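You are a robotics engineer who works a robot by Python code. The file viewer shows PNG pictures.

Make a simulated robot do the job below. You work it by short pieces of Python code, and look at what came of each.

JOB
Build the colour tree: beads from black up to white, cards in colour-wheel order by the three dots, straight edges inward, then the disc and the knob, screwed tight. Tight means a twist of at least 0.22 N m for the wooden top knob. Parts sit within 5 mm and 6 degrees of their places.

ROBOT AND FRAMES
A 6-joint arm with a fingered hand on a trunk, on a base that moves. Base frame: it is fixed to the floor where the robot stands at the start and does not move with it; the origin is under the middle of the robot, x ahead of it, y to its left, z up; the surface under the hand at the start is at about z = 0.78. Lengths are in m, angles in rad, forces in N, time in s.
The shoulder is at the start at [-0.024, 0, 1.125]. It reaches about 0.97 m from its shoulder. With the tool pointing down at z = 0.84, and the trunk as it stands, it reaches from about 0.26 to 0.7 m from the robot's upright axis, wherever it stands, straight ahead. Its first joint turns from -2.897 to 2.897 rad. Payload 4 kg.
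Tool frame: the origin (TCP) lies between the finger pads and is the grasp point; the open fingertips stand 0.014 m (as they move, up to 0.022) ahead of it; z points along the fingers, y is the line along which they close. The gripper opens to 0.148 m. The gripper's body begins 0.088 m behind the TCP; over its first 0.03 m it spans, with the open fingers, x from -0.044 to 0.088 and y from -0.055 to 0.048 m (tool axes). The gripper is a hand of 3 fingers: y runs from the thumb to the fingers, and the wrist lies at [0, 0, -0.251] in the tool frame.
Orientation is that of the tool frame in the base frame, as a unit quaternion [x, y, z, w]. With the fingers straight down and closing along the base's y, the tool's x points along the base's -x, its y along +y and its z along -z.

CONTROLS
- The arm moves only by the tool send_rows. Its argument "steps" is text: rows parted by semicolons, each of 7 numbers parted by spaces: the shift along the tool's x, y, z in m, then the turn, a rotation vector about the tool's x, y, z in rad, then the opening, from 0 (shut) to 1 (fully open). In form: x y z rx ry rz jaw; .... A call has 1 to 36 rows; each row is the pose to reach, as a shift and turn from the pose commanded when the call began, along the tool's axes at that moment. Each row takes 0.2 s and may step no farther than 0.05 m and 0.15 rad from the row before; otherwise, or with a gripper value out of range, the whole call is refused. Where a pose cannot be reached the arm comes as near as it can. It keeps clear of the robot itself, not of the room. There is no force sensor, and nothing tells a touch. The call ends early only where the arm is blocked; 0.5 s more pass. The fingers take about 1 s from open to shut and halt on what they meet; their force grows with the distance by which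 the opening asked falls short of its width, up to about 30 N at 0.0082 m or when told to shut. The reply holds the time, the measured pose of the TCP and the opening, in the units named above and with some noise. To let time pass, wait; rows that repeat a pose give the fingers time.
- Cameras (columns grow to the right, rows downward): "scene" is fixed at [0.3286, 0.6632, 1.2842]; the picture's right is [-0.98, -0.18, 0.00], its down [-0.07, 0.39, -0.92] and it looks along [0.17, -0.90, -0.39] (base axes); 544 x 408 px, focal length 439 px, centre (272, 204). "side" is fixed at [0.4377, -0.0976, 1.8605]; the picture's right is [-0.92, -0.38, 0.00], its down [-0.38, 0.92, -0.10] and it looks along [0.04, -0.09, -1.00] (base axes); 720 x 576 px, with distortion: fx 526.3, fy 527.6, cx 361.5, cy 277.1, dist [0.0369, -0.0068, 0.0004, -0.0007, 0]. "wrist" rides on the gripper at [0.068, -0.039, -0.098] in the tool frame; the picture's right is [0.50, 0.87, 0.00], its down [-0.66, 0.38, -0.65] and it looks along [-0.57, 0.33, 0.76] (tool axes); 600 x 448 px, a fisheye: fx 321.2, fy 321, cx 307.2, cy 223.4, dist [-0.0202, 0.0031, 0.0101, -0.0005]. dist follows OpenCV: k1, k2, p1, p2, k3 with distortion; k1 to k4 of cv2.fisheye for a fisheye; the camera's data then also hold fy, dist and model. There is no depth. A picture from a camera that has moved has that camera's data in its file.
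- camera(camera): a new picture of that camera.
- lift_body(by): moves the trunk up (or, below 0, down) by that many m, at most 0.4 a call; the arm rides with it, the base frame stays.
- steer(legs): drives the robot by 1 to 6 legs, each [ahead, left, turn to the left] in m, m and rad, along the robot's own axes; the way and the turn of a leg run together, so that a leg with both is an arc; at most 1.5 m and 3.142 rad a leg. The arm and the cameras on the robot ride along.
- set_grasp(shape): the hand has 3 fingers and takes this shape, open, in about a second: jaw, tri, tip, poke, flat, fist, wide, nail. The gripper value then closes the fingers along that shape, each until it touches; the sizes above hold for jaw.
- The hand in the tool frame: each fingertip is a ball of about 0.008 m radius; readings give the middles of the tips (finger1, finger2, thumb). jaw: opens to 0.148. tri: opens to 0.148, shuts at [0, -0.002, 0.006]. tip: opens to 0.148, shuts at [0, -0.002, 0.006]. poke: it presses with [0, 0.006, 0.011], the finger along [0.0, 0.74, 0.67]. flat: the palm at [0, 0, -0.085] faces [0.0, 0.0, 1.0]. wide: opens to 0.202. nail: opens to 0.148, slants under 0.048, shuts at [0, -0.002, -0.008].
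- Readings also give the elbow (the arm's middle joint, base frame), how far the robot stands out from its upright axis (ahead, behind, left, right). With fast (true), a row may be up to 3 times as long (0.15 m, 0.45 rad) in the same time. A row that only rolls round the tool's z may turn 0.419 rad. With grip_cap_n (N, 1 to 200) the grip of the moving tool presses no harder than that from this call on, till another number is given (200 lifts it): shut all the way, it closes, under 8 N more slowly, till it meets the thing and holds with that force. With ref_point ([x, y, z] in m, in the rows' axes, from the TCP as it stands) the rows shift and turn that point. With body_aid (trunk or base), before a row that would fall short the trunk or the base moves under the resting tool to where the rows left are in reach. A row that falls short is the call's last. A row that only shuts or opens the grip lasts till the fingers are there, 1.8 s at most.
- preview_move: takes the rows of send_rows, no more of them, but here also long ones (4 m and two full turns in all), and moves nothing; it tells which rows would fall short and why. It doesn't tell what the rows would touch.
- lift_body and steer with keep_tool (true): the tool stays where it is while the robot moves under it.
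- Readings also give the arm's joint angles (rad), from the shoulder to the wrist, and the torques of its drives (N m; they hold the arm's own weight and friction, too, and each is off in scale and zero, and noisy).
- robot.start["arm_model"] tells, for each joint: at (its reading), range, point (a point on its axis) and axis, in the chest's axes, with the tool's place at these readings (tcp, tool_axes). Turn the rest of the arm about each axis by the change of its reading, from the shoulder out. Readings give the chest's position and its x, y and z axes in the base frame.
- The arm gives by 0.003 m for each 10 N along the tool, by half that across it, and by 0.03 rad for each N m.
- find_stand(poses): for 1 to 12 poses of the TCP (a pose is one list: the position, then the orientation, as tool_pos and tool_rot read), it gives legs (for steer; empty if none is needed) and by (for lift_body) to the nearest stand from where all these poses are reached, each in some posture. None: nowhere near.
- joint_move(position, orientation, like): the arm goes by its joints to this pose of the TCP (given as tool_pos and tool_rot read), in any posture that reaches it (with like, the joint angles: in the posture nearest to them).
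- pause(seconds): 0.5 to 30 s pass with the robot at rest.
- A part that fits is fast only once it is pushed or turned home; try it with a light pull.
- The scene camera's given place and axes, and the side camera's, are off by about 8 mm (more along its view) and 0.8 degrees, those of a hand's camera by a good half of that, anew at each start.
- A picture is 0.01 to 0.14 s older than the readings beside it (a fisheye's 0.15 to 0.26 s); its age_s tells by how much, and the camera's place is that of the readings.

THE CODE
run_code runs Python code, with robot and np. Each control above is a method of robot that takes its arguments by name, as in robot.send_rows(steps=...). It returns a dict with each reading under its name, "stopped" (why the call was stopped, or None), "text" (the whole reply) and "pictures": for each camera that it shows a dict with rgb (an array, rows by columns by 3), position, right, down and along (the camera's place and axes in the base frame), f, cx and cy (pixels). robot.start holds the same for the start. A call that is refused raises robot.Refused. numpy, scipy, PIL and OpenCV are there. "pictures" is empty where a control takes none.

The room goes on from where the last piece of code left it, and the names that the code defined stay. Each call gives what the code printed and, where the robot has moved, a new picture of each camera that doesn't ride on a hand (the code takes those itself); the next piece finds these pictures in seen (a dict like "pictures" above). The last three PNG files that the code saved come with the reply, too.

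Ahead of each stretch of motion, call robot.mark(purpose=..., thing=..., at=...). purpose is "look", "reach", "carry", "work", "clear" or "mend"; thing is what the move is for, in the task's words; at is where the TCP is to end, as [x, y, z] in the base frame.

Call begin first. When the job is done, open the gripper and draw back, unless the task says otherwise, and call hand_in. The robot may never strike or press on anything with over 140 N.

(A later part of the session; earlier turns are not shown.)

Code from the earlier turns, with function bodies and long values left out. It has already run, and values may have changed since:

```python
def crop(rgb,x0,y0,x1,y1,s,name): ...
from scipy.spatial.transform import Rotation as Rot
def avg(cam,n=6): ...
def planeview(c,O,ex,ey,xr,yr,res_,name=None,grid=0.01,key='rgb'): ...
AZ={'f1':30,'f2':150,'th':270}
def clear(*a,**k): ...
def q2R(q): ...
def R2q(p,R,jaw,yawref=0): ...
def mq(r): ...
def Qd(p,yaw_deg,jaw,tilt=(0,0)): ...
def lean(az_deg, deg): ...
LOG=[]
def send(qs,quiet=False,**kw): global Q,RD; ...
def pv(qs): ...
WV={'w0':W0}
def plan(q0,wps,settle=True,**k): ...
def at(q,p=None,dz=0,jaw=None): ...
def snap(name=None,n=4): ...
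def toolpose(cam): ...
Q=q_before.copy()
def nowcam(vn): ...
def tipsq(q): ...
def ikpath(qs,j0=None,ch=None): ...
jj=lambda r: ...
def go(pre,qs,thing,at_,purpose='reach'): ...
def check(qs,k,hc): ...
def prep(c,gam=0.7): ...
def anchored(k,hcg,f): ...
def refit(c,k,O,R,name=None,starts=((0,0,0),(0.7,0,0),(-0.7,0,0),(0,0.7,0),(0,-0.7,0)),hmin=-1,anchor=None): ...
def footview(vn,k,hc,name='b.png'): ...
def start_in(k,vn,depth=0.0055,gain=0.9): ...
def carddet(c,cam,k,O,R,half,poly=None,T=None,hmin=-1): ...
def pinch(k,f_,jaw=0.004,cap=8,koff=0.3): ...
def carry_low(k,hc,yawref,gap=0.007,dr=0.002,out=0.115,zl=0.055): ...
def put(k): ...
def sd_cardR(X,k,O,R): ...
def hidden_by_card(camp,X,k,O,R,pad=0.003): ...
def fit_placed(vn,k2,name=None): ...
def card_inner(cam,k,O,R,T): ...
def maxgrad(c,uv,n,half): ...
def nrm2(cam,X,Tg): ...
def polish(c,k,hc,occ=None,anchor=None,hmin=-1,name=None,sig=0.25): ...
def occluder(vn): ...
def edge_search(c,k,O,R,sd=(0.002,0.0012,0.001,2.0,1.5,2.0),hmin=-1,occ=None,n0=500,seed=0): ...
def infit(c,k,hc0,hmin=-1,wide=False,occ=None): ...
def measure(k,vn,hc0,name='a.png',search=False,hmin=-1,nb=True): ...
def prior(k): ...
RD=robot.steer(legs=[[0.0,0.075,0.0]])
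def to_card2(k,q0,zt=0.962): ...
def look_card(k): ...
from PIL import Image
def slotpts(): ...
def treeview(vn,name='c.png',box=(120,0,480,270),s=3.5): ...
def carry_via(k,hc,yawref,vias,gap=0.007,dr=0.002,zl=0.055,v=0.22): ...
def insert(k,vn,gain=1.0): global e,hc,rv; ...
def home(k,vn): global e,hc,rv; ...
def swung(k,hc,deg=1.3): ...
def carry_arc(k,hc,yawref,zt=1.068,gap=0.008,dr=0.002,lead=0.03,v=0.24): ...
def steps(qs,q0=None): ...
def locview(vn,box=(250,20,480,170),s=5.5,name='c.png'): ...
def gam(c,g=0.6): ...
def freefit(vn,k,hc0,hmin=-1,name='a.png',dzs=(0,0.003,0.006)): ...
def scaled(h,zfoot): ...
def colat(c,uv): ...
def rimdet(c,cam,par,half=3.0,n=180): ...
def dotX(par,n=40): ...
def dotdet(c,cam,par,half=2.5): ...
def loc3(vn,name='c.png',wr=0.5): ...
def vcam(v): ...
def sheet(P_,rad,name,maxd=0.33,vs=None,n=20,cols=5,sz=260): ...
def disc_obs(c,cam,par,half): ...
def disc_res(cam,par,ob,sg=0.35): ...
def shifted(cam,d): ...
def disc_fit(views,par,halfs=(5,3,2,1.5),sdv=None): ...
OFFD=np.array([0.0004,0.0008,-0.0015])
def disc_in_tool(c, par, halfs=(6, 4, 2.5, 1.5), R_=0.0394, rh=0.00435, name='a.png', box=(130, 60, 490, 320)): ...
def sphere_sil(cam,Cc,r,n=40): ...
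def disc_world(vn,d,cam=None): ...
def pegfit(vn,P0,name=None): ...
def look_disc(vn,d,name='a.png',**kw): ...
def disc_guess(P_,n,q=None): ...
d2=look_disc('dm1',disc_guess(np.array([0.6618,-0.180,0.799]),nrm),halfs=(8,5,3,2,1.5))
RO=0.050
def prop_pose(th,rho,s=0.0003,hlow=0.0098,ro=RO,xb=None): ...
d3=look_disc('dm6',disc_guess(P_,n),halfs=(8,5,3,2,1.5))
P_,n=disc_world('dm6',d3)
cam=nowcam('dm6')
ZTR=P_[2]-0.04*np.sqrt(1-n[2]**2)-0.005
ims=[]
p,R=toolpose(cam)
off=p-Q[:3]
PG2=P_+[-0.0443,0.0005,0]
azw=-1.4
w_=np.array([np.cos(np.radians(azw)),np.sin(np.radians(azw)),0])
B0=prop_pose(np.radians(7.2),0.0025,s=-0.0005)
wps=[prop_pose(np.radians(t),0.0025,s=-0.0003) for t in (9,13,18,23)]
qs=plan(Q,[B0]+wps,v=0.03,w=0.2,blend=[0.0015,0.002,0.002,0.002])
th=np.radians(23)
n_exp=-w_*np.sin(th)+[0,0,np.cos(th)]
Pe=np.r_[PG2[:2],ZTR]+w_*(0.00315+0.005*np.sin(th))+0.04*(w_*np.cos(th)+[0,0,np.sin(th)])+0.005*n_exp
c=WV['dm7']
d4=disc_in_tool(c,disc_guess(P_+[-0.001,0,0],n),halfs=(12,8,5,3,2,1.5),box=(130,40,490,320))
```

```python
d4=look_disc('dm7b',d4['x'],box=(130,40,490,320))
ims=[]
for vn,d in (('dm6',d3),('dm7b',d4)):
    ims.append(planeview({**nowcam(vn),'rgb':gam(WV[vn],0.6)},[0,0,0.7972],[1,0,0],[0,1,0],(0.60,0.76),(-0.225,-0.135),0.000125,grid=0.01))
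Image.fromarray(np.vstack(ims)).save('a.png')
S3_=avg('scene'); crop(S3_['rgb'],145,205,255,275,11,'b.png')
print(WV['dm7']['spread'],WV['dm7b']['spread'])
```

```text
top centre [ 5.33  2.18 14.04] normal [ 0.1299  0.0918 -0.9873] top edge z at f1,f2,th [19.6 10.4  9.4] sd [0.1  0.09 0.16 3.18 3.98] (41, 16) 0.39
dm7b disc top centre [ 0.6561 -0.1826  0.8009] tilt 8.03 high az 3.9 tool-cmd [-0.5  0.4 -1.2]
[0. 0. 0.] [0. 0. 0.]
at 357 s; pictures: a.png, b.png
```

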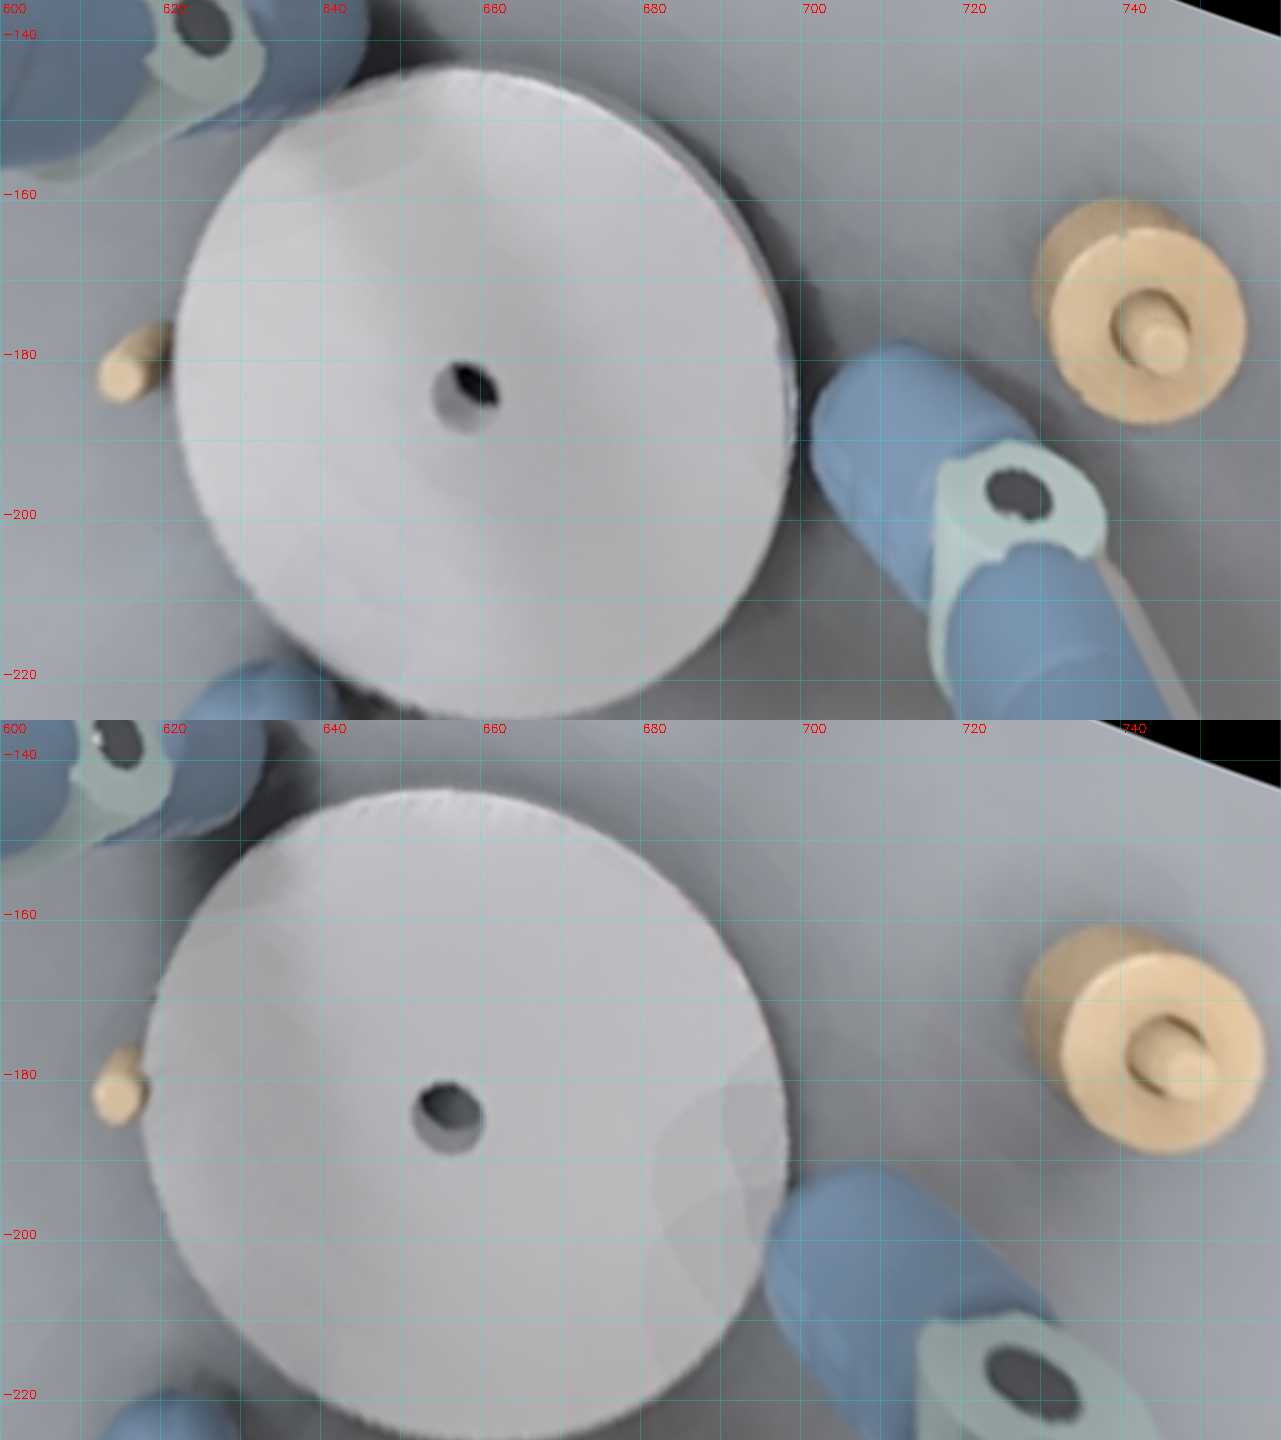

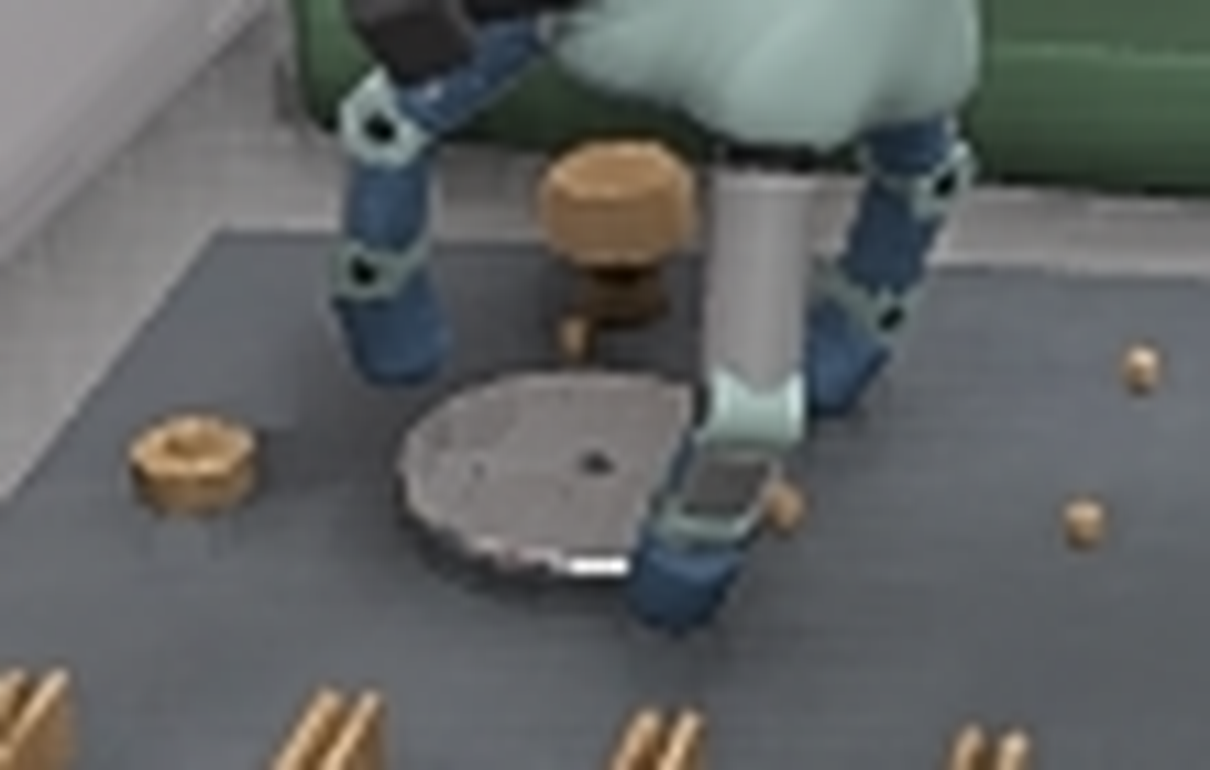

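```python
P_,n=disc_world('dm7b',d4); off=np.array([-0.0003,0.0005,-0.0009]); ZTR=0.7903; PG2=np.array([0.6133,P_[1]+0.0005,0.797]); azw=-0.8; w_=np.array([np.cos(np.radians(azw)),np.sin(np.radians(azw)),0])
th0=np.radians(7.2); xb0=0.00315+0.005*np.sin(th0)
wps=[prop_pose(np.radians(20),0.0085,s=0,xb=xb0),prop_pose(np.radians(13),0.0105,s=0,xb=xb0),prop_pose(th0,0.0105,s=-0.0024,xb=xb0),prop_pose(th0,0.0005,s=-0.0012,xb=xb0)]
for q in wps: print(q[:3].round(4),np.degrees(q[3:6]).round(1),((tipsq(at(q,q[:3]+off))[:,2]-0.0009-ZTR)*1000).round(1))
qs=plan(Q,wps,vs=[0.06,0.06,0.04,0.02],w=0.4,blend=[0.004,0.003,0.001]); print(len(qs),steps(qs))
send(qs)
d5=look_disc('dm8',disc_guess(P_,n),halfs=(12,8,5,3,2,1.5))
```

```text
dm7b disc top centre [ 0.6561 -0.1826  0.8009] tilt 8.03 high az 3.9 tool-cmd [-0.5  0.4 -1.2]
[ 0.6508 -0.1831  0.8135] [-150.8    0.1  -15.8] [30.2  9.5 10. ]
[ 0.6552 -0.1832  0.8104] [-150.8    0.2   -8.1] [20.3  9.5 10.1]
[ 0.6575 -0.1832  0.8066] [-150.8    0.4    0.6] [ 9.   9.5 10.1]
[ 0.6475 -0.1831  0.8066] [-150.8    0.4    0.7] [ 8.9  9.5 10.1]
21 (np.float64(0.0039654481059507194), np.float64(0.02265655124002483))
t=361.8 pos=[ 0.649  -0.1819  0.8058] yaw=-151.0 tilt=[0.1 0.9] err_mm=[ 1.5  1.2 -0.8] w=0.0862 stop=None
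   tips [[0.0471, 0.0277, 0.0059], [-0.0431, 0.0248, 0.0058], [0.0004, -0.05, 0.0058]] j [0.225, 0.963, 0.0, 1.227, 0.04, 0.834, 0.817] tq [1.84, -22.55, -1.25, -5.38, 0.07, 0.9, 0.12]
top centre [8.51 4.22 4.86] normal [-0.1245 -0.0554 -0.9907] top edge z at f1,f2,th [0.7 9.4 8.4] sd [0.11 0.08 0.13 2.86 2.78] (55, 14) 0.37
dm8 disc top centre [ 0.6581 -0.1821  0.8004] tilt 7.06 high az 6.5 tool-cmd [ 1.2  0.5 -1.2]
at 362 s; pictures: scene, side, a.png
```

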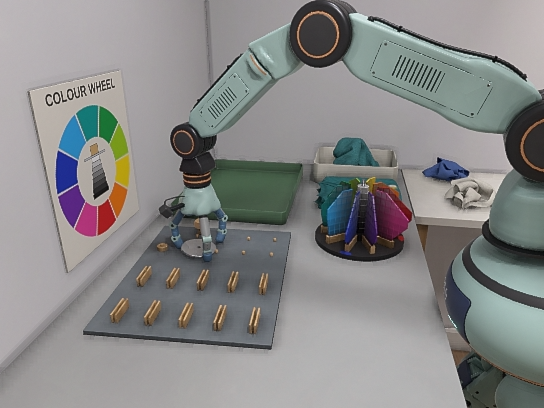

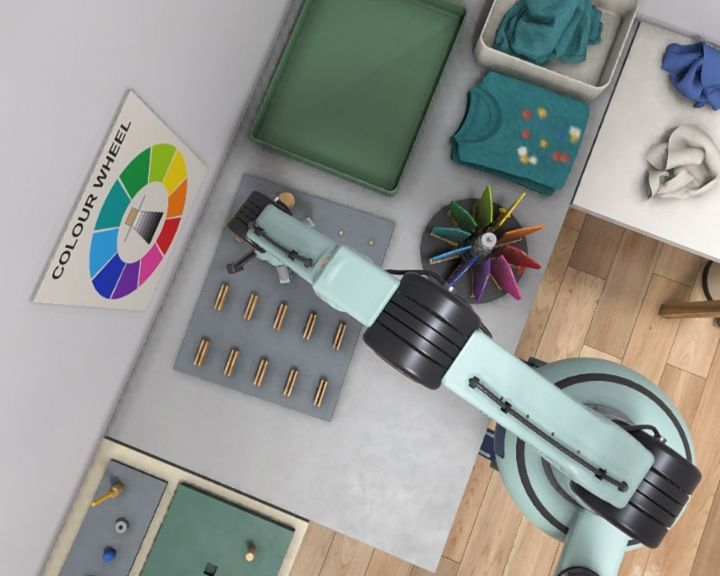

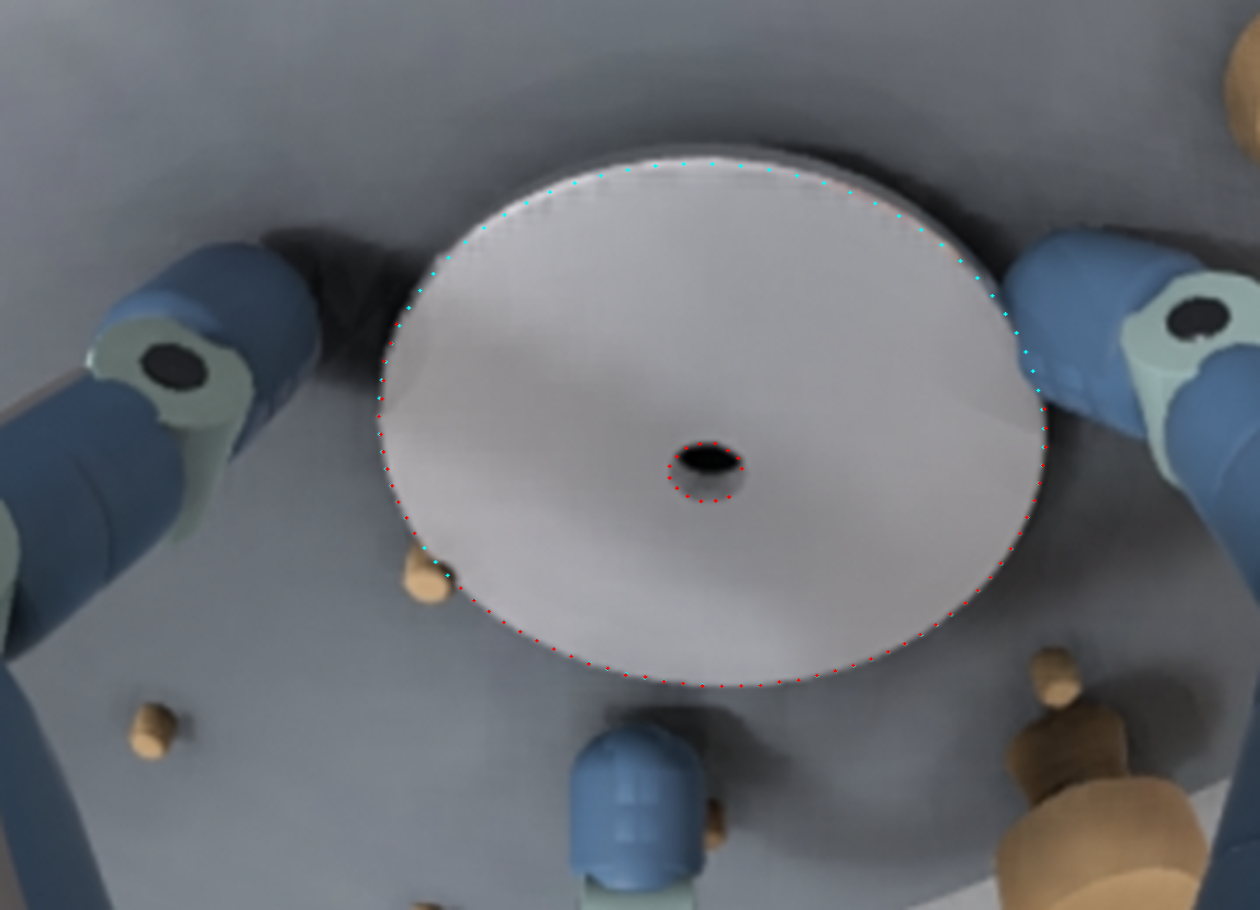

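```python
wps=[prop_pose(np.radians(t),0.0003,s=-0.001) for t in (10,14,19,24)]
qs=plan(Q,wps,v=0.035,w=0.22,blend=[0.002,0.002,0.002]); print(len(qs),steps(qs),ikpath(qs)[:,5].min())
send(qs)
th=np.radians(23); n_exp=-w_*np.sin(th)+[0,0,np.cos(th)]; Pe=np.r_[PG2[:2],ZTR]+w_*(0.00315+0.005*np.sin(th))+0.04*(w_*np.cos(th)+[0,0,np.sin(th)])+0.005*n_exp
for _ in range(6): robot.camera(camera='wrist')
c=snap('dm9',n=6); crop(gam(c,0.8),130,40,490,320,3.5,'b.png')
d6=disc_in_tool(c,disc_guess(Pe,n_exp),halfs=(12,8,5,3,2,1.5)); disc_world('dm9',d6)
```

```text
9 (np.float64(0.0011267870283003575), np.float64(0.040025004871087275)) 0.3294744393388446
t=363.7 pos=[ 0.6451 -0.1829  0.8133] yaw=-150.9 tilt=[ -0.5 -17. ] err_mm=[ 2.1  0.1 -0.7] w=0.0844 stop=None
   tips [[0.0441, 0.0251, 0.0055], [-0.0431, 0.0248, 0.0058], [0.0004, -0.05, 0.0058]] j [0.251, 0.808, 0.0, 1.6, 0.3, 0.326, 0.548] tq [2.5, -19.02, -0.66, -1.93, 0.08, 1.17, 0.02]
top centre [5.83 3.19 5.25] normal [-0.1235 -0.039  -0.9916] top edge z at f1,f2,th [1.  9.6 7.7] sd [0.11 0.08 0.14 2.94 2.63] (50, 14) 0.38
dm9 disc top centre [ 0.6532 -0.183   0.8102] tilt 24.34 high az 2.5 tool-cmd [ 2.3 -0.  -0.6]
at 364 s; pictures: scene, side, b.png, a.png
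```

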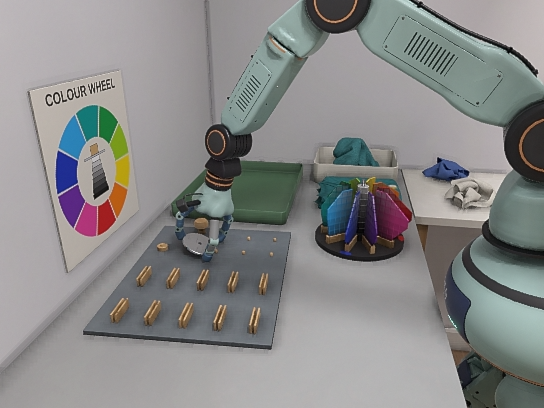

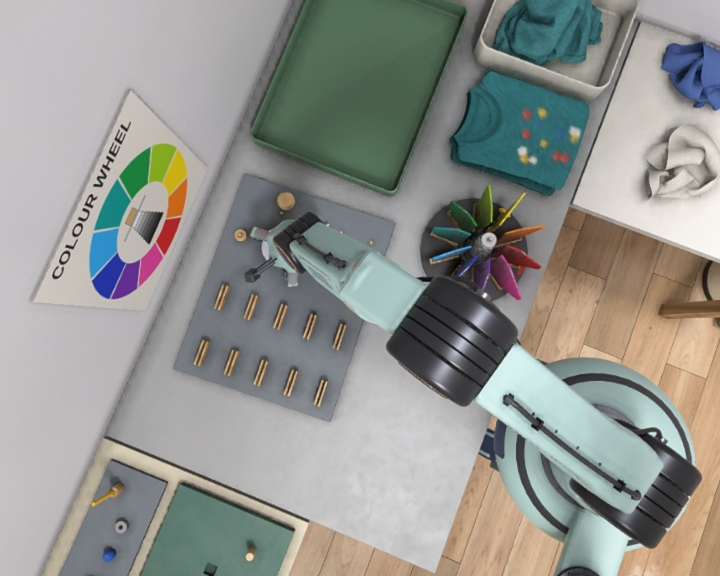

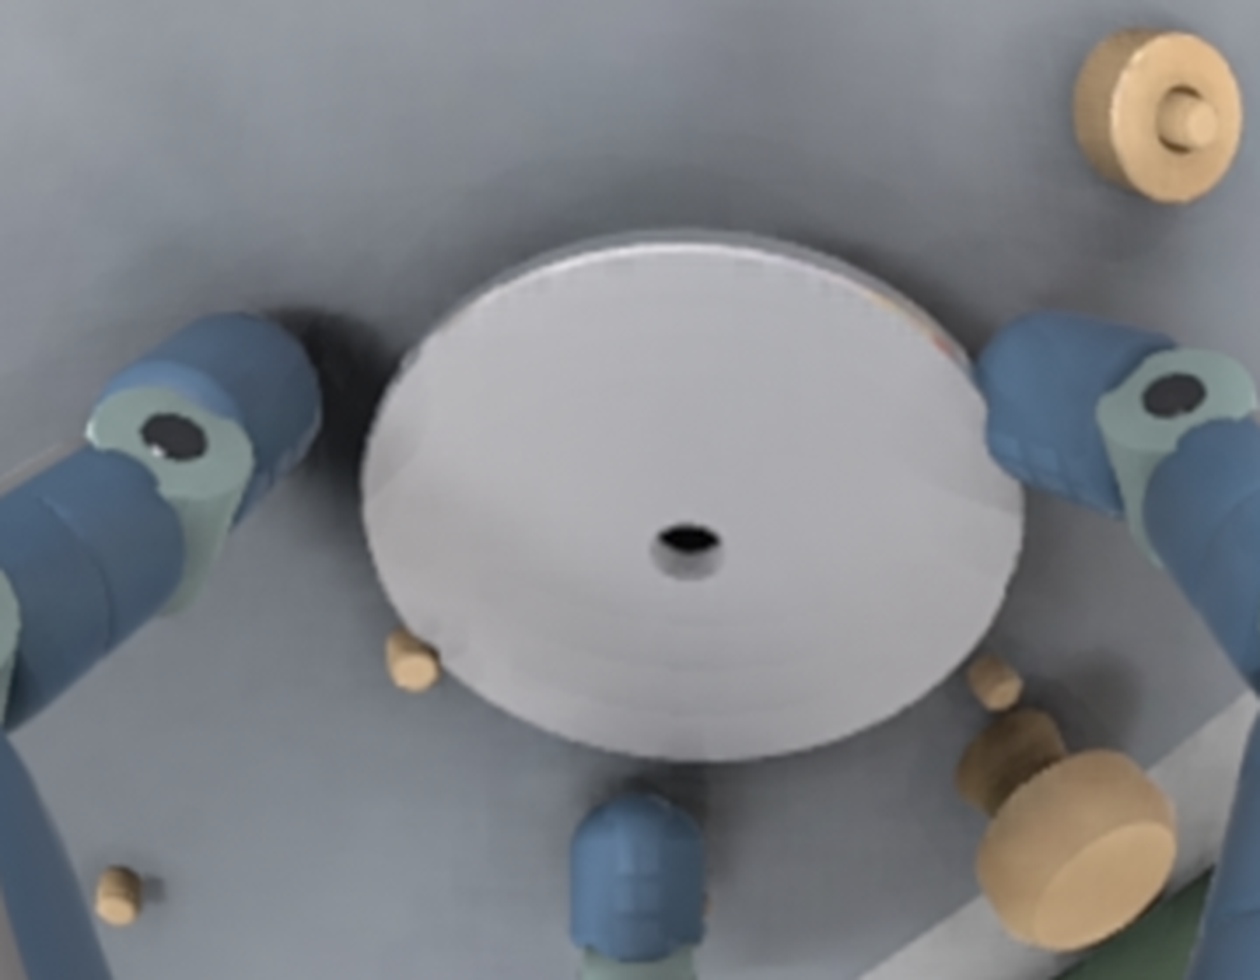

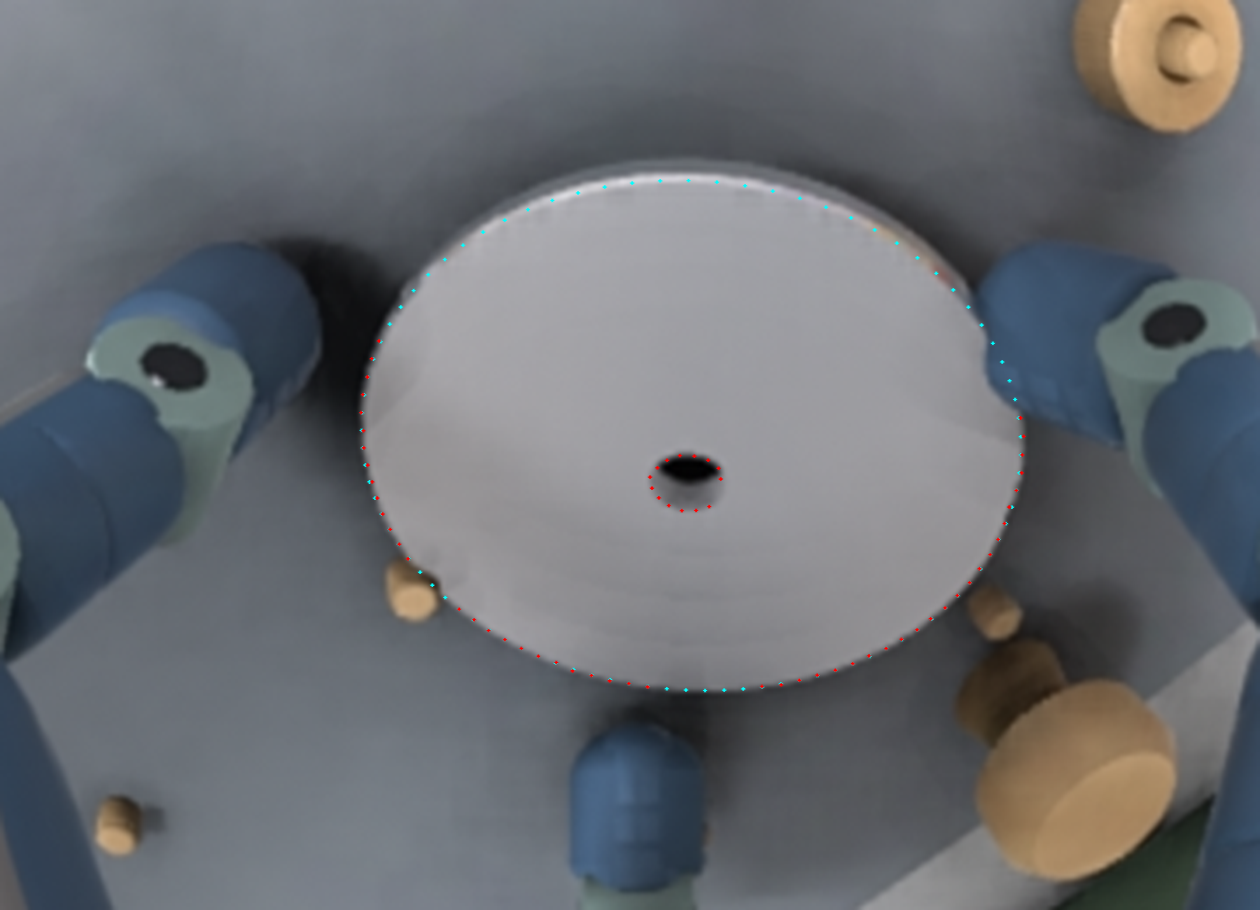

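```python
P_,n=disc_world('dm9',d6); p,R=toolpose(nowcam('dm9')); offL=p-Q[:3]; dRL=R@q2R(Q).T; print('rot err deg',np.degrees(Rot.from_matrix(dRL).as_rotvec()).round(2))
F1=p+R@[0.0441,0.0251,0.0056]; ZTR=P_[2]-0.04*np.sqrt(1-n[2]**2)-0.005*n[2]
hi_=np.array([-n[0],-n[1],0]); hi_/=np.linalg.norm(hi_); e1=hi_*n[2]+[0,0,np.sqrt(1-n[2]**2)]; Bp=P_-0.04*e1-0.005*n
def hand_on(F1,r1,r2,hl,az,roll=0.0):
    w=np.array([np.cos(np.radians(az)),np.sin(np.radians(az)),0]); ph=np.arcsin((F1[2]-ZTR-hl)/(r1+0.5*r2)); q=Qd([0,0,0],az-150,jj(r2),lean(az+180,np.degrees(ph))+[roll,0]); Rq=q2R(q)
    q[:3]=F1-Rq@[r1*np.cos(np.pi/6),r1*0.5,0.0057]; return q
def report(q,r2,P_,n):
    Rq=q2R(q); out=[]
    for f in ('f1','f2','th'):
        X=q[:3]+Rq@[r2*np.cos(np.radians(AZ[f])),r2*np.sin(np.radians(AZ[f])),0.0058]; d=X-P_; s=d@n; out.append((f,'below top',round(-s*1000,1),'radial',round(np.linalg.norm(d-s*n)*1000,1),'over tray',round((X[2]-ZTR)*1000,1)))
    print(np.degrees(q[3:6]).round(1),q[:3].round(4)); [print('   ',*o) for o in out]
report(R2q(p,R,Q[6],Q[3]),0.050,P_,n)
for dth in (0,3):
    Rr=Rot.from_rotvec(np.cross(hi_,[0,0,1])*np.radians(dth)).as_matrix(); Bq=Bp+0.005*n
    F1n=Bq+Rr@(F1-Bq); Pn=Bq+Rr@(P_-Bq); nn=Rr@n; print('extra tilt',dth,np.degrees(np.arccos(nn[2])).round(1))
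    report(hand_on(F1n,0.0507,0.050,0.009,-0.5),0.050,Pn,nn); report(hand_on(F1n,0.0443,0.0443,0.009,-0.5),0.0443,Pn,nn)
```

```text
dm9 disc top centre [ 0.6532 -0.183   0.8102] tilt 24.34 high az 2.5 tool-cmd [ 2.3 -0.  -0.6]
rot err deg [-0.55 -0.02 -0.18]
[-150.9   -0.5  -17. ] [ 0.6453 -0.183   0.8133]
    f1 below top 6.0 radial 42.9 over tray 33.2
    f2 below top -4.7 radial 53.6 over tray 11.4
    th below top -2.3 radial 53.5 over tray 11.1
extra tilt 0 24.3
[-150.5   -0.2  -19. ] [ 0.6457 -0.1831  0.8117]
    f1 below top 6.0 radial 43.0 over tray 33.3
    f2 below top -1.9 radial 53.7 over tray 8.9
    th below top -0.1 radial 53.6 over tray 8.9
[-150.5   -0.2  -21.8] [ 0.6522 -0.1831  0.8117]
    f1 below top 6.0 radial 43.7 over tray 33.5
    f2 below top 2.2 radial 44.7 over tray 8.9
    th below top 3.9 radial 44.4 over tray 8.9
extra tilt 3 27.3
[-150.5   -0.2  -22.3] [ 0.6448 -0.1831  0.8129]
    f1 below top 6.0 radial 43.0 over tray 37.4
    f2 below top -1.6 radial 53.8 over tray 8.9
    th below top 0.4 radial 53.6 over tray 8.9
[-150.5   -0.2  -25.6] [ 0.6514 -0.1832  0.8129]
    f1 below top 6.0 radial 43.7 over tray 37.6
    f2 below top 3.1 radial 44.8 over tray 8.9
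    th below top 5.0 radial 44.4 over tray 8.9
at 364 s; pictures: none, as the robot has not moved
```

```python
import inspect
d7=look_disc('dm10',d6['x'],halfs=(3,2,1.5))
print(P_,n,F1,offL)
c=WV['dm10']; print(c.keys())
from PIL import Image
Image.fromarray(np.clip(gam(c['rgb']) if False else c['rgb'],0,255).astype(np.uint8)).resize((1200,896)).save('b.png')
```

```text
top centre [5.83 3.18 5.24] normal [-0.1238 -0.0385 -0.9916] top edge z at f1,f2,th [1.  9.6 7.6] sd [0.11 0.08 0.14 2.94 2.68] (49, 14) 0.36
dm10 disc top centre [ 0.6532 -0.183   0.8102] tilt 24.34 high az 2.6 tool-cmd [ 2.3 -0.  -0.6]
[ 0.6532 -0.183   0.8102] [-0.4118 -0.0181  0.9111] [ 0.6955 -0.1835  0.8228] [ 0.0023 -0.     -0.0006]
dict_keys(['position', 'right', 'down', 'along', 'f', 'cx', 'cy', 'fy', 'dist', 'model', 'age_s', 'rgb', 'rgbf', 'rd', 'Q', 'spread', 'raw'])
at 364 s; pictures: a.png, b.png
```

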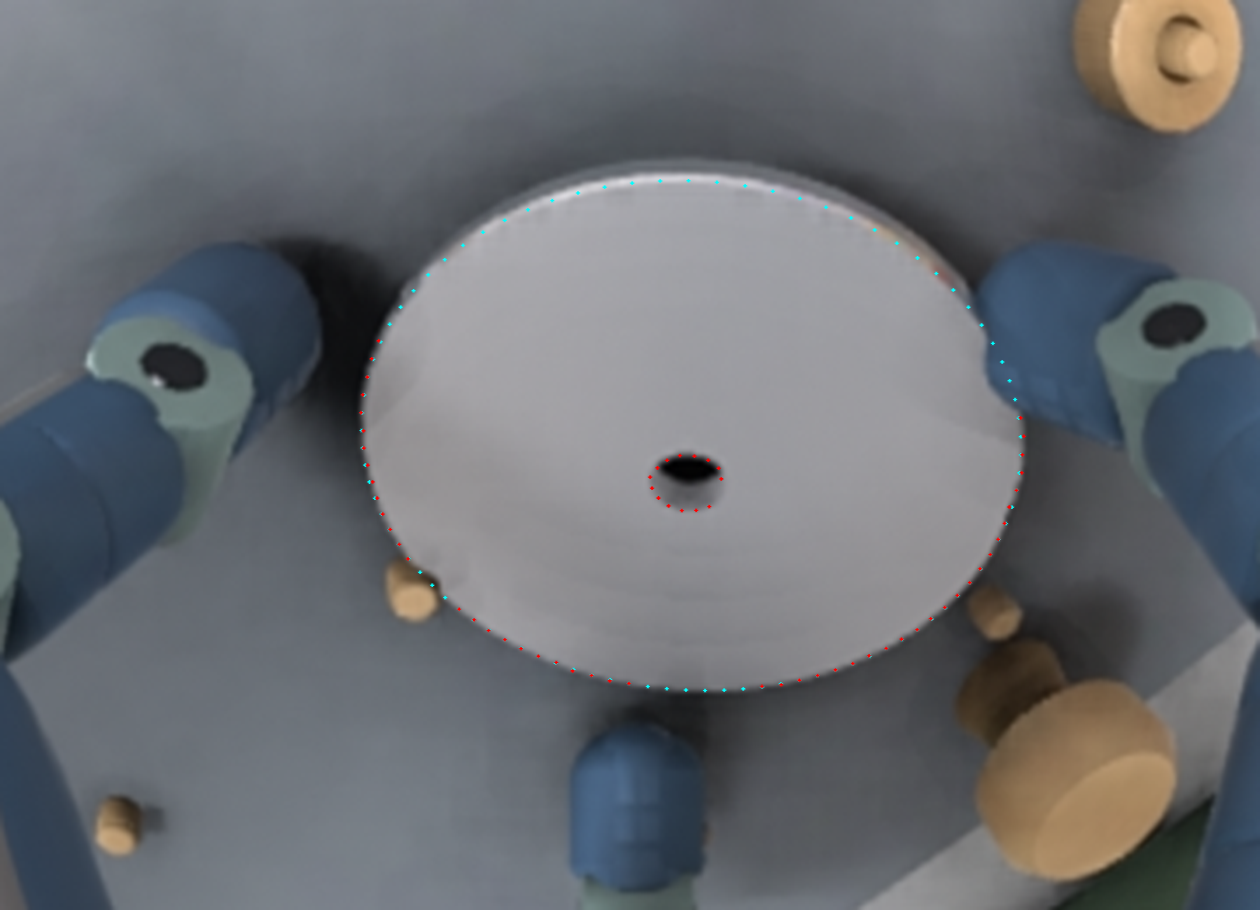

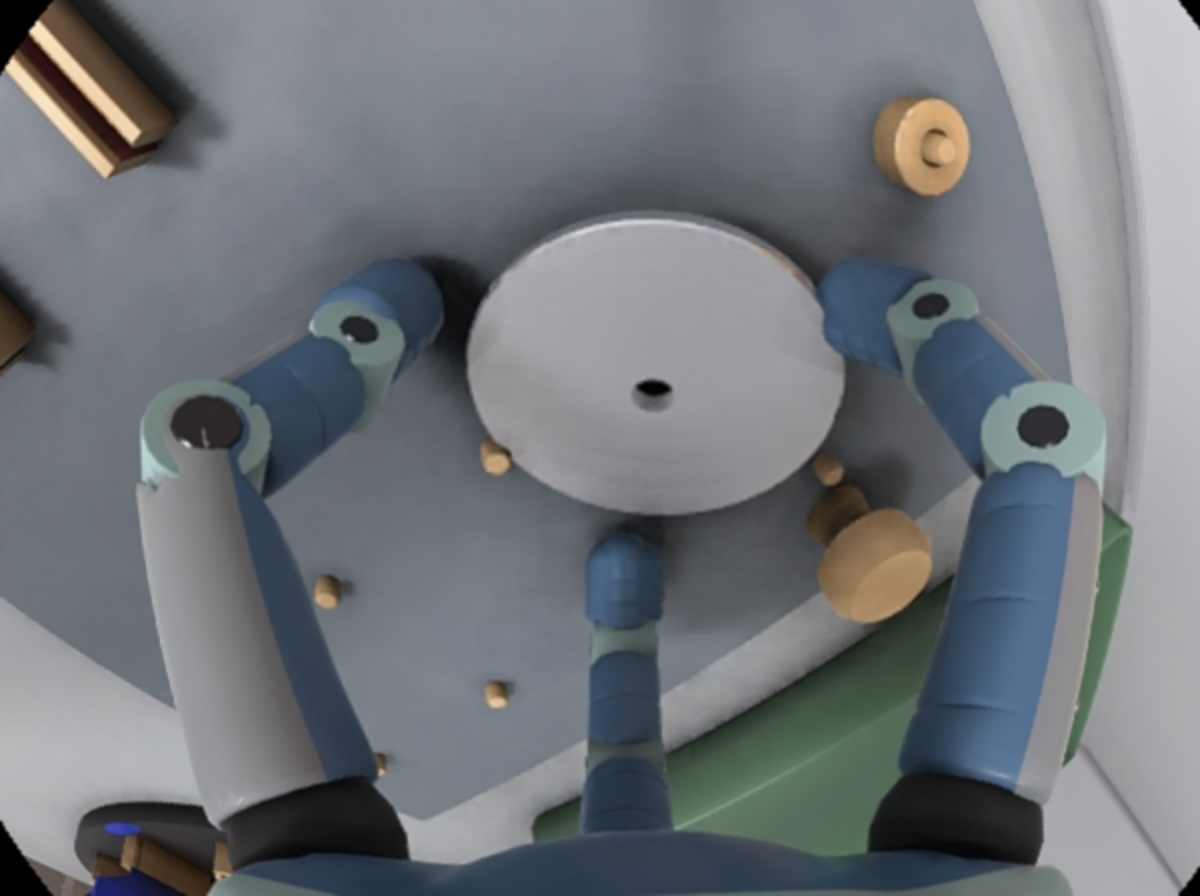

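```python
print(AZ)
offF=np.array([-0.0003,0.0005,-0.0009])
cands=[]
for r1,r2,hl in [(0.0507,0.050,0.0105),(0.049,0.0483,0.009),(0.0473,0.0466,0.009),(0.0456,0.0449,0.009),(0.0443,0.0443,0.009)]:
    q=hand_on(F1,r1,r2,hl,-0.5); report(q,r2,P_,n); cands.append(q)
print(ikpath(cands,np.array(RD['joint angles'])).round(3))
print('now'); qn=mq(RD); report(qn,0.050,P_,n)
for L in LOG[-8:]: print(L[0].round(4),L[1]['tool_pos'],L[1]['joint torques'],L[1]['fingertips'])
```

```text
{'f1': 30, 'f2': 150, 'th': 270}
[-150.5   -0.2  -17.8] [ 0.6455 -0.1831  0.8128]
    f1 below top 5.9 radial 43.0 over tray 33.3
    f2 below top -3.5 radial 53.6 over tray 10.4
    th below top -1.6 radial 53.5 over tray 10.4
[-150.5   -0.2  -19.7] [ 0.6474 -0.1831  0.8117]
    f1 below top 6.0 radial 43.0 over tray 33.3
    f2 below top -0.8 radial 51.1 over tray 8.9
    th below top 1.0 radial 50.9 over tray 8.9
[-150.5   -0.2  -20.4] [ 0.6492 -0.1831  0.8117]
    f1 below top 6.0 radial 43.0 over tray 33.3
    f2 below top 0.4 radial 48.5 over tray 8.9
    th below top 2.1 radial 48.3 over tray 8.9
[-150.5   -0.2  -21.2] [ 0.6509 -0.1831  0.8116]
    f1 below top 6.0 radial 43.0 over tray 33.3
    f2 below top 1.5 radial 46.0 over tray 8.9
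    th below top 3.2 radial 45.7 over tray 8.9
[-150.5   -0.2  -21.8] [ 0.6522 -0.1831  0.8117]
    f1 below top 6.0 radial 43.7 over tray 33.5
    f2 below top 2.2 radial 44.7 over tray 8.9
    th below top 3.9 radial 44.4 over tray 8.9
[[0.254 0.808 0.    1.611 0.354 0.31  0.486 0.   ]
 [0.257 0.806 0.    1.633 0.45  0.265 0.39  0.   ]
 [0.257 0.806 0.    1.638 0.491 0.251 0.35  0.   ]
 [0.258 0.806 0.    1.643 0.541 0.235 0.299 0.   ]
 [0.258 0.806 0.    1.646 0.577 0.226 0.263 0.   ]]
now
[-150.9   -0.5  -17. ] [ 0.6451 -0.1829  0.8133]
    f1 below top 6.0 radial 42.7 over tray 33.2
    f2 below top -4.8 radial 53.6 over tray 11.4
    th below top -2.3 radial 53.7 over tray 11.1
[ 0.6486 -0.1801  0.8135 -2.5534  0.      0.      0.6284] [0.6472, -0.179, 0.8133] [1.6, -24.2, -0.77, -6.13, 0.19, 0.19, 0.05] [[0.0483, 0.0275, 0.0055], [-0.0471, 0.0266, 0.0063], [-0.0006, -0.054, 0.0059]]
[ 0.6466 -0.1803  0.8105 -2.5534  0.      0.      0.6284] [0.6475, -0.1785, 0.809] [1.67, -22.8, -0.83, -6.05, 0.19, 0.33, 0.06] [[0.0483, 0.0275, 0.0055], [-0.0471, 0.0266, 0.0063], [-0.0006, -0.054, 0.0059]]
[ 0.6413 -0.1823  0.8109 -2.5534  0.      0.      0.6284] [0.6416, -0.1824, 0.8098] [2.05, -21.76, -1.1, -5.04, 0.06, 0.46, 0.12] [[0.048, 0.027, 0.0063], [-0.0471, 0.0266, 0.0063], [-0.0006, -0.054, 0.0059]]
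[ 0.6591 -0.1838  0.8169 -2.6267  0.      0.      0.6284] [0.6584, -0.1829, 0.8155] [0.88, -24.1, -1.07, -6.57, 0.18, -0.05, 0.03] [[0.0466, 0.0269, 0.0053], [-0.0471, 0.0266, 0.0063], [-0.0006, -0.054, 0.0059]]
[ 0.6614 -0.1833  0.8075 -2.6525  0.0052 -0.0258  0.5676] [0.6612, -0.1823, 0.8068] [1.73, -24.74, -0.44, -6.05, 0.19, -0.03, 0.09] [[0.0433, 0.0248, 0.0063], [-0.0431, 0.0248, 0.0058], [0.0004, -0.05, 0.0058]]
[ 0.647  -0.1835  0.8138 -2.6424 -0.0012 -0.2998  0.5676] [0.6466, -0.1831, 0.8129] [1.26, -22.21, -0.8, -6.01, 0.29, -0.11, 0.04] [[0.0433, 0.0248, 0.0063], [-0.0431, 0.0248, 0.0058], [0.0004, -0.05, 0.0058]]
[ 0.6475 -0.1831  0.8066 -2.632   0.0063  0.012   0.5676] [0.649, -0.1819, 0.8058] [1.84, -22.55, -1.25, -5.38, 0.07, 0.9, 0.12] [[0.0471, 0.0277, 0.0059], [-0.0431, 0.0248, 0.0058], [0.0004, -0.05, 0.0058]]
[ 0.643  -0.183   0.814  -2.632   0.002  -0.2969  0.5676] [0.6451, -0.1829, 0.8133] [2.5, -19.02, -0.66, -1.93, 0.08, 1.17, 0.02] [[0.0441, 0.0251, 0.0055], [-0.0431, 0.0248, 0.0058], [0.0004, -0.05, 0.0058]]
at 364 s; pictures: none, as the robot has not moved
```

```python
def cmd_of(q,off,roll=0.4):
    c=q.copy(); c[:3]-=off; c[4]+=np.radians(roll); return c
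s1=[cmd_of(cands[1],offL),cmd_of(cands[2],offL)]
a=(Q+s1[0])/2; a[6]=Q[6]
qs=np.array([a,s1[0],s1[1],s1[1]])
print(steps(qs),pv(qs))
robot.mark(purpose='mend',thing='disc',at=[0.652,-0.183,0.812])
send(qs,grip_cap_n=12)
d8=look_disc('dm11',disc_guess(P_,n),halfs=(5,3,2,1.5))
```

```text
(np.float64(0.0017415790221365737), np.float64(0.02341155794358013)) every row is in reach
t=365.0 pos=[ 0.6464 -0.1843  0.8121] yaw=-150.6 tilt=[ -0.  -20.4] err_mm=[-0.4 -1.2 -0.2] w=0.0779 stop=None
   tips [[0.0432, 0.0241, 0.0055], [-0.04, 0.0229, 0.0061], [0.0003, -0.0462, 0.0064]] j [0.262, 0.803, 0.0, 1.642, 0.504, 0.253, 0.333] tq [1.98, -18.9, -0.57, -3.55, 0.13, 0.64, 0.19]
top centre [4.7  2.11 3.98] normal [-0.0677 -0.0223 -0.9975] top edge z at f1,f2,th [1.6 6.3 5.2] sd [0.12 0.09 0.14 3.06 3.06] (38, 13) 0.41
dm11 disc top centre [ 0.6528 -0.1835  0.8103] tilt 24.39 high az 1.9 tool-cmd [-0.2 -0.9 -0.1]
at 365 s; pictures: scene, side, a.png
```

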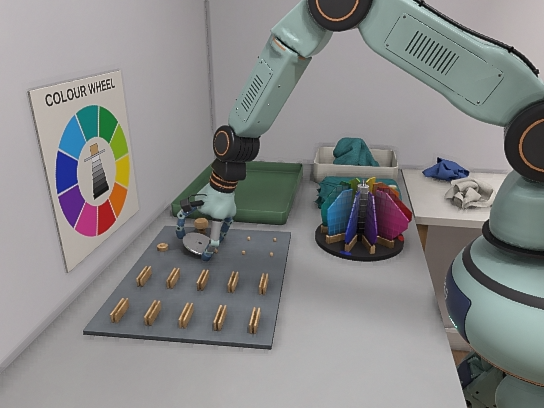

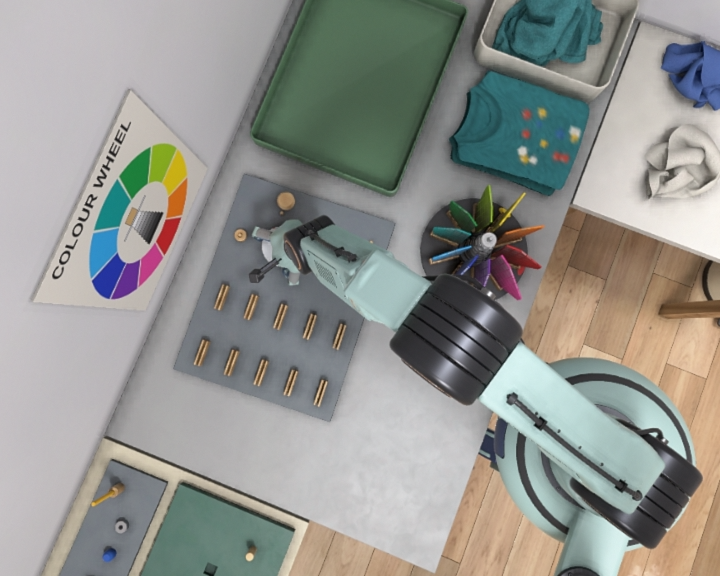

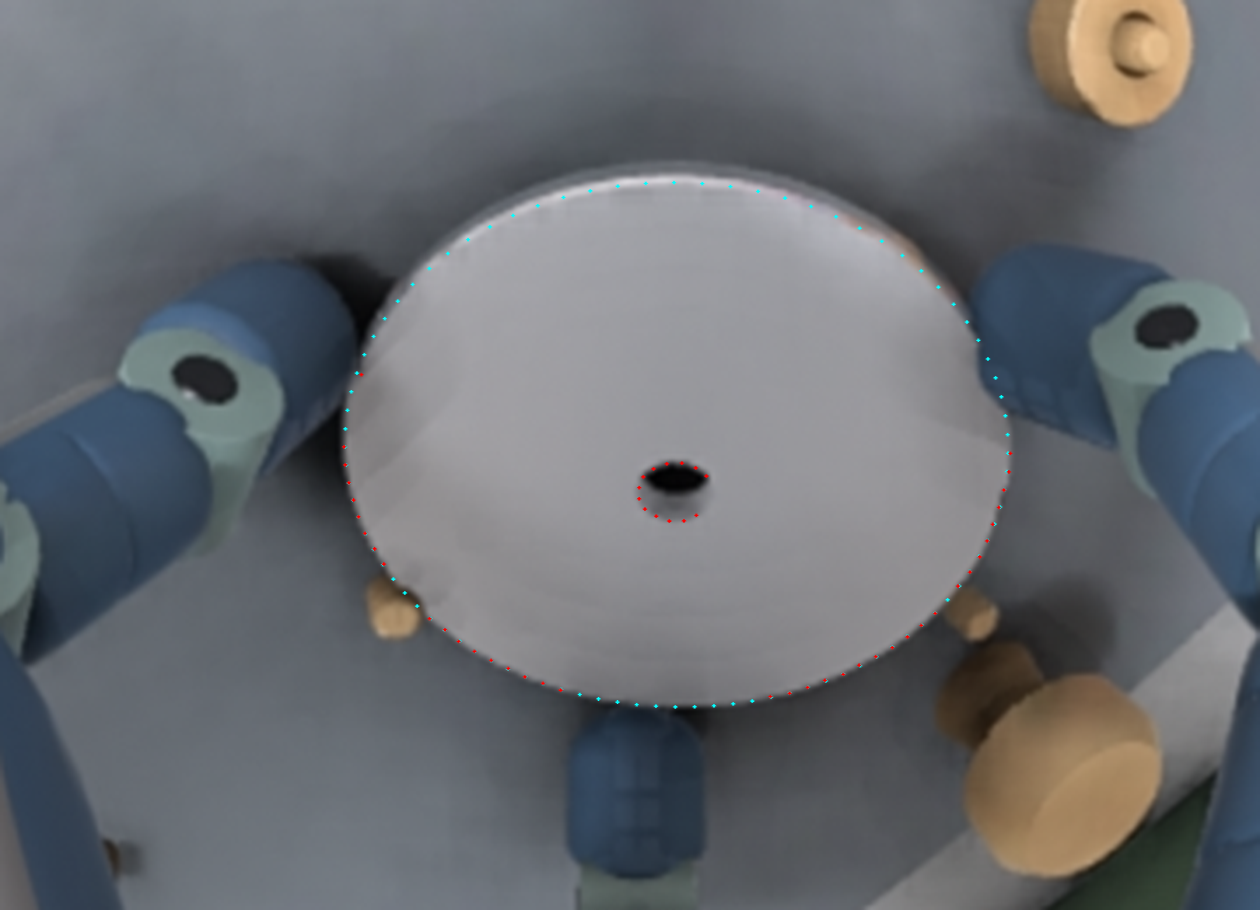

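```python
P_,n=disc_world('dm11',d8); p,R=toolpose(nowcam('dm11'))
tips=np.array(RD['fingertips']); X=p+tips@R.T
for f,x in zip(('f1','f2','th'),X):
    d=x-P_; s=d@n; print(f,x.round(4),'below top',round(-s*1000,1),'radial',round(np.linalg.norm(d-s*n)*1000,1),'over tray',round((x[2]-ZTR)*1000,1))
F1b=X[0].copy()
qc=hand_on(F1b,0.0443,0.0443,0.0086,-0.5); report(qc,0.0443,P_,n)
print(R2q(p,R,0,Q[3]).round(4),Q.round(4))
print(ikpath([qc],np.array(RD['joint angles'])).round(3))
```

```text
dm11 disc top centre [ 0.6528 -0.1835  0.8103] tilt 24.39 high az 1.9 tool-cmd [-0.2 -0.9 -0.1]
f1 [ 0.6949 -0.1837  0.8243] below top 4.6 radial 44.1 over tray 35.1
f2 [ 0.6266 -0.2235  0.7983] below top -0.5 radial 49.3 over tray 9.1
th [ 0.6278 -0.1436  0.7984] below top 1.0 radial 48.6 over tray 9.2
[-150.5   -0.2  -23.5] [ 0.652  -0.1833  0.8119]
    f1 below top 4.7 radial 44.1 over tray 35.0
    f2 below top 3.0 radial 44.3 over tray 8.5
    th below top 4.4 radial 44.4 over tray 8.5
[ 0.6466 -0.1839  0.8122 -2.6281 -0.0001 -0.3556  0.    ] [ 0.6468 -0.1831  0.8123 -2.6267  0.0039 -0.3564  0.5216]
[[0.262 0.801 0.    1.672 0.758 0.191 0.081 0.   ]]
at 365 s; pictures: none, as the robot has not moved
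```

```python
F1c=F1b-[0,0,0.0006]
qc=hand_on(F1c,0.0443,0.0443,0.0087,-0.5); report(qc,0.0443,P_,n)
c2=cmd_of(qc,np.array([-0.0006,-0.0005,-0.0004]),roll=0.25); c2[6]=jj(0.0418)
c1=(Q+c2)/2; c1[6]=jj(0.0435)
qs=np.array([c1,c2,c2]); print(steps(qs),pv(qs))
send(qs,grip_cap_n=12)
d9=look_disc('dm12',disc_guess(P_,n),halfs=(5,3,2,1.5))
```

```text
[-150.5   -0.2  -22.9] [ 0.6519 -0.1833  0.8117]
    f1 below top 5.3 radial 43.9 over tray 34.4
    f2 below top 2.8 radial 44.4 over tray 8.6
    th below top 4.2 radial 44.5 over tray 8.6
(np.float64(0.002805986460340102), np.float64(0.0213331281205675)) every row is in reach
t=365.9 pos=[ 0.6517 -0.1819  0.8127] yaw=-150.6 tilt=[ -0.2 -22.5] err_mm=[-0.8  0.9  0.6] w=0.0729 stop=None
   tips [[0.0404, 0.0238, 0.0062], [-0.0374, 0.0207, 0.0053], [0.0005, -0.0427, 0.0046]] j [0.26, 0.803, 0.0, 1.658, 0.646, 0.211, 0.195] tq [0.86, -20.1, -0.65, -5.71, 0.38, -0.43, 0.04]
Traceback (most recent call last):
  File "code267", line 7, in <module>
    d9=look_disc('dm12',disc_guess(P_,n),halfs=(5,3,2,1.5))
  File "code248", line 10, in look_disc
    c=snap(vn,n=6); d=disc_in_tool(c,d,name=name,**kw); disc_world(vn,d); return d
                      ~~~~~~~~~~~~^^^^^^^^^^^^^^^^^^^^
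  File "code243", line 12, in disc_in_tool
    sd=np.sqrt(np.diag(np.linalg.inv(s.jac.T@s.jac))); P_=F@x[:3]; n_=F@Rot.from_rotvec([x[3],x[4],0]).apply([0,0,1])
                       ~~~~~~~~~~~~~^^^^^^^^^^^^^^^
numpy.linalg.LinAlgError: Singular matrix
at 366 s; pictures: scene, side
```

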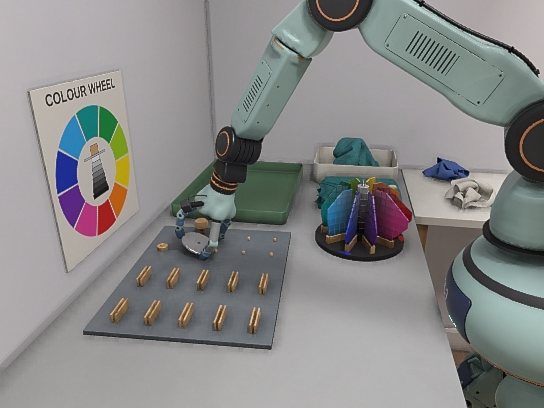

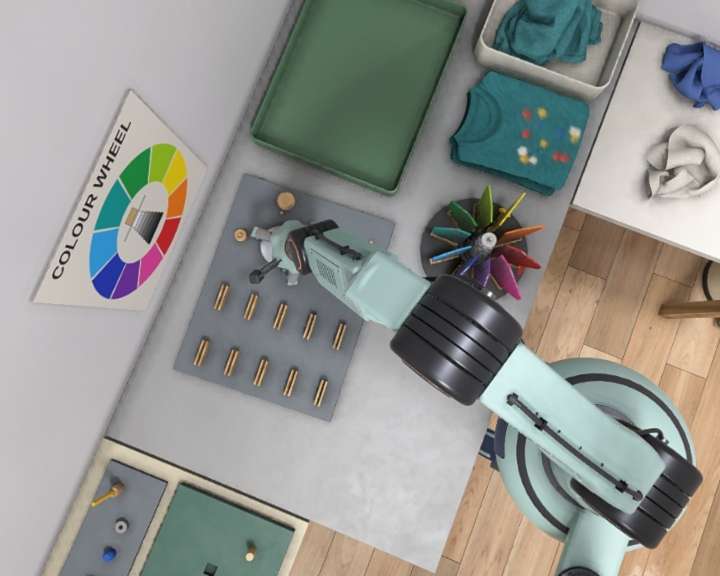

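```python
c=WV['dm12']; Image.fromarray(c['rgb']).crop((130,60,490,320)).resize((1260,910),Image.BICUBIC).save('b.png')
print(disc_guess(P_,n),d8['x'],OFFD)
```

```text
[-0.0009 -0.0011 -0.0003 -0.0019 -0.0295] [ 0.0047 -0.0021 -0.004  -0.0223 -0.0677] [ 0.0004  0.0008 -0.0015]
at 366 s; pictures: b.png
```

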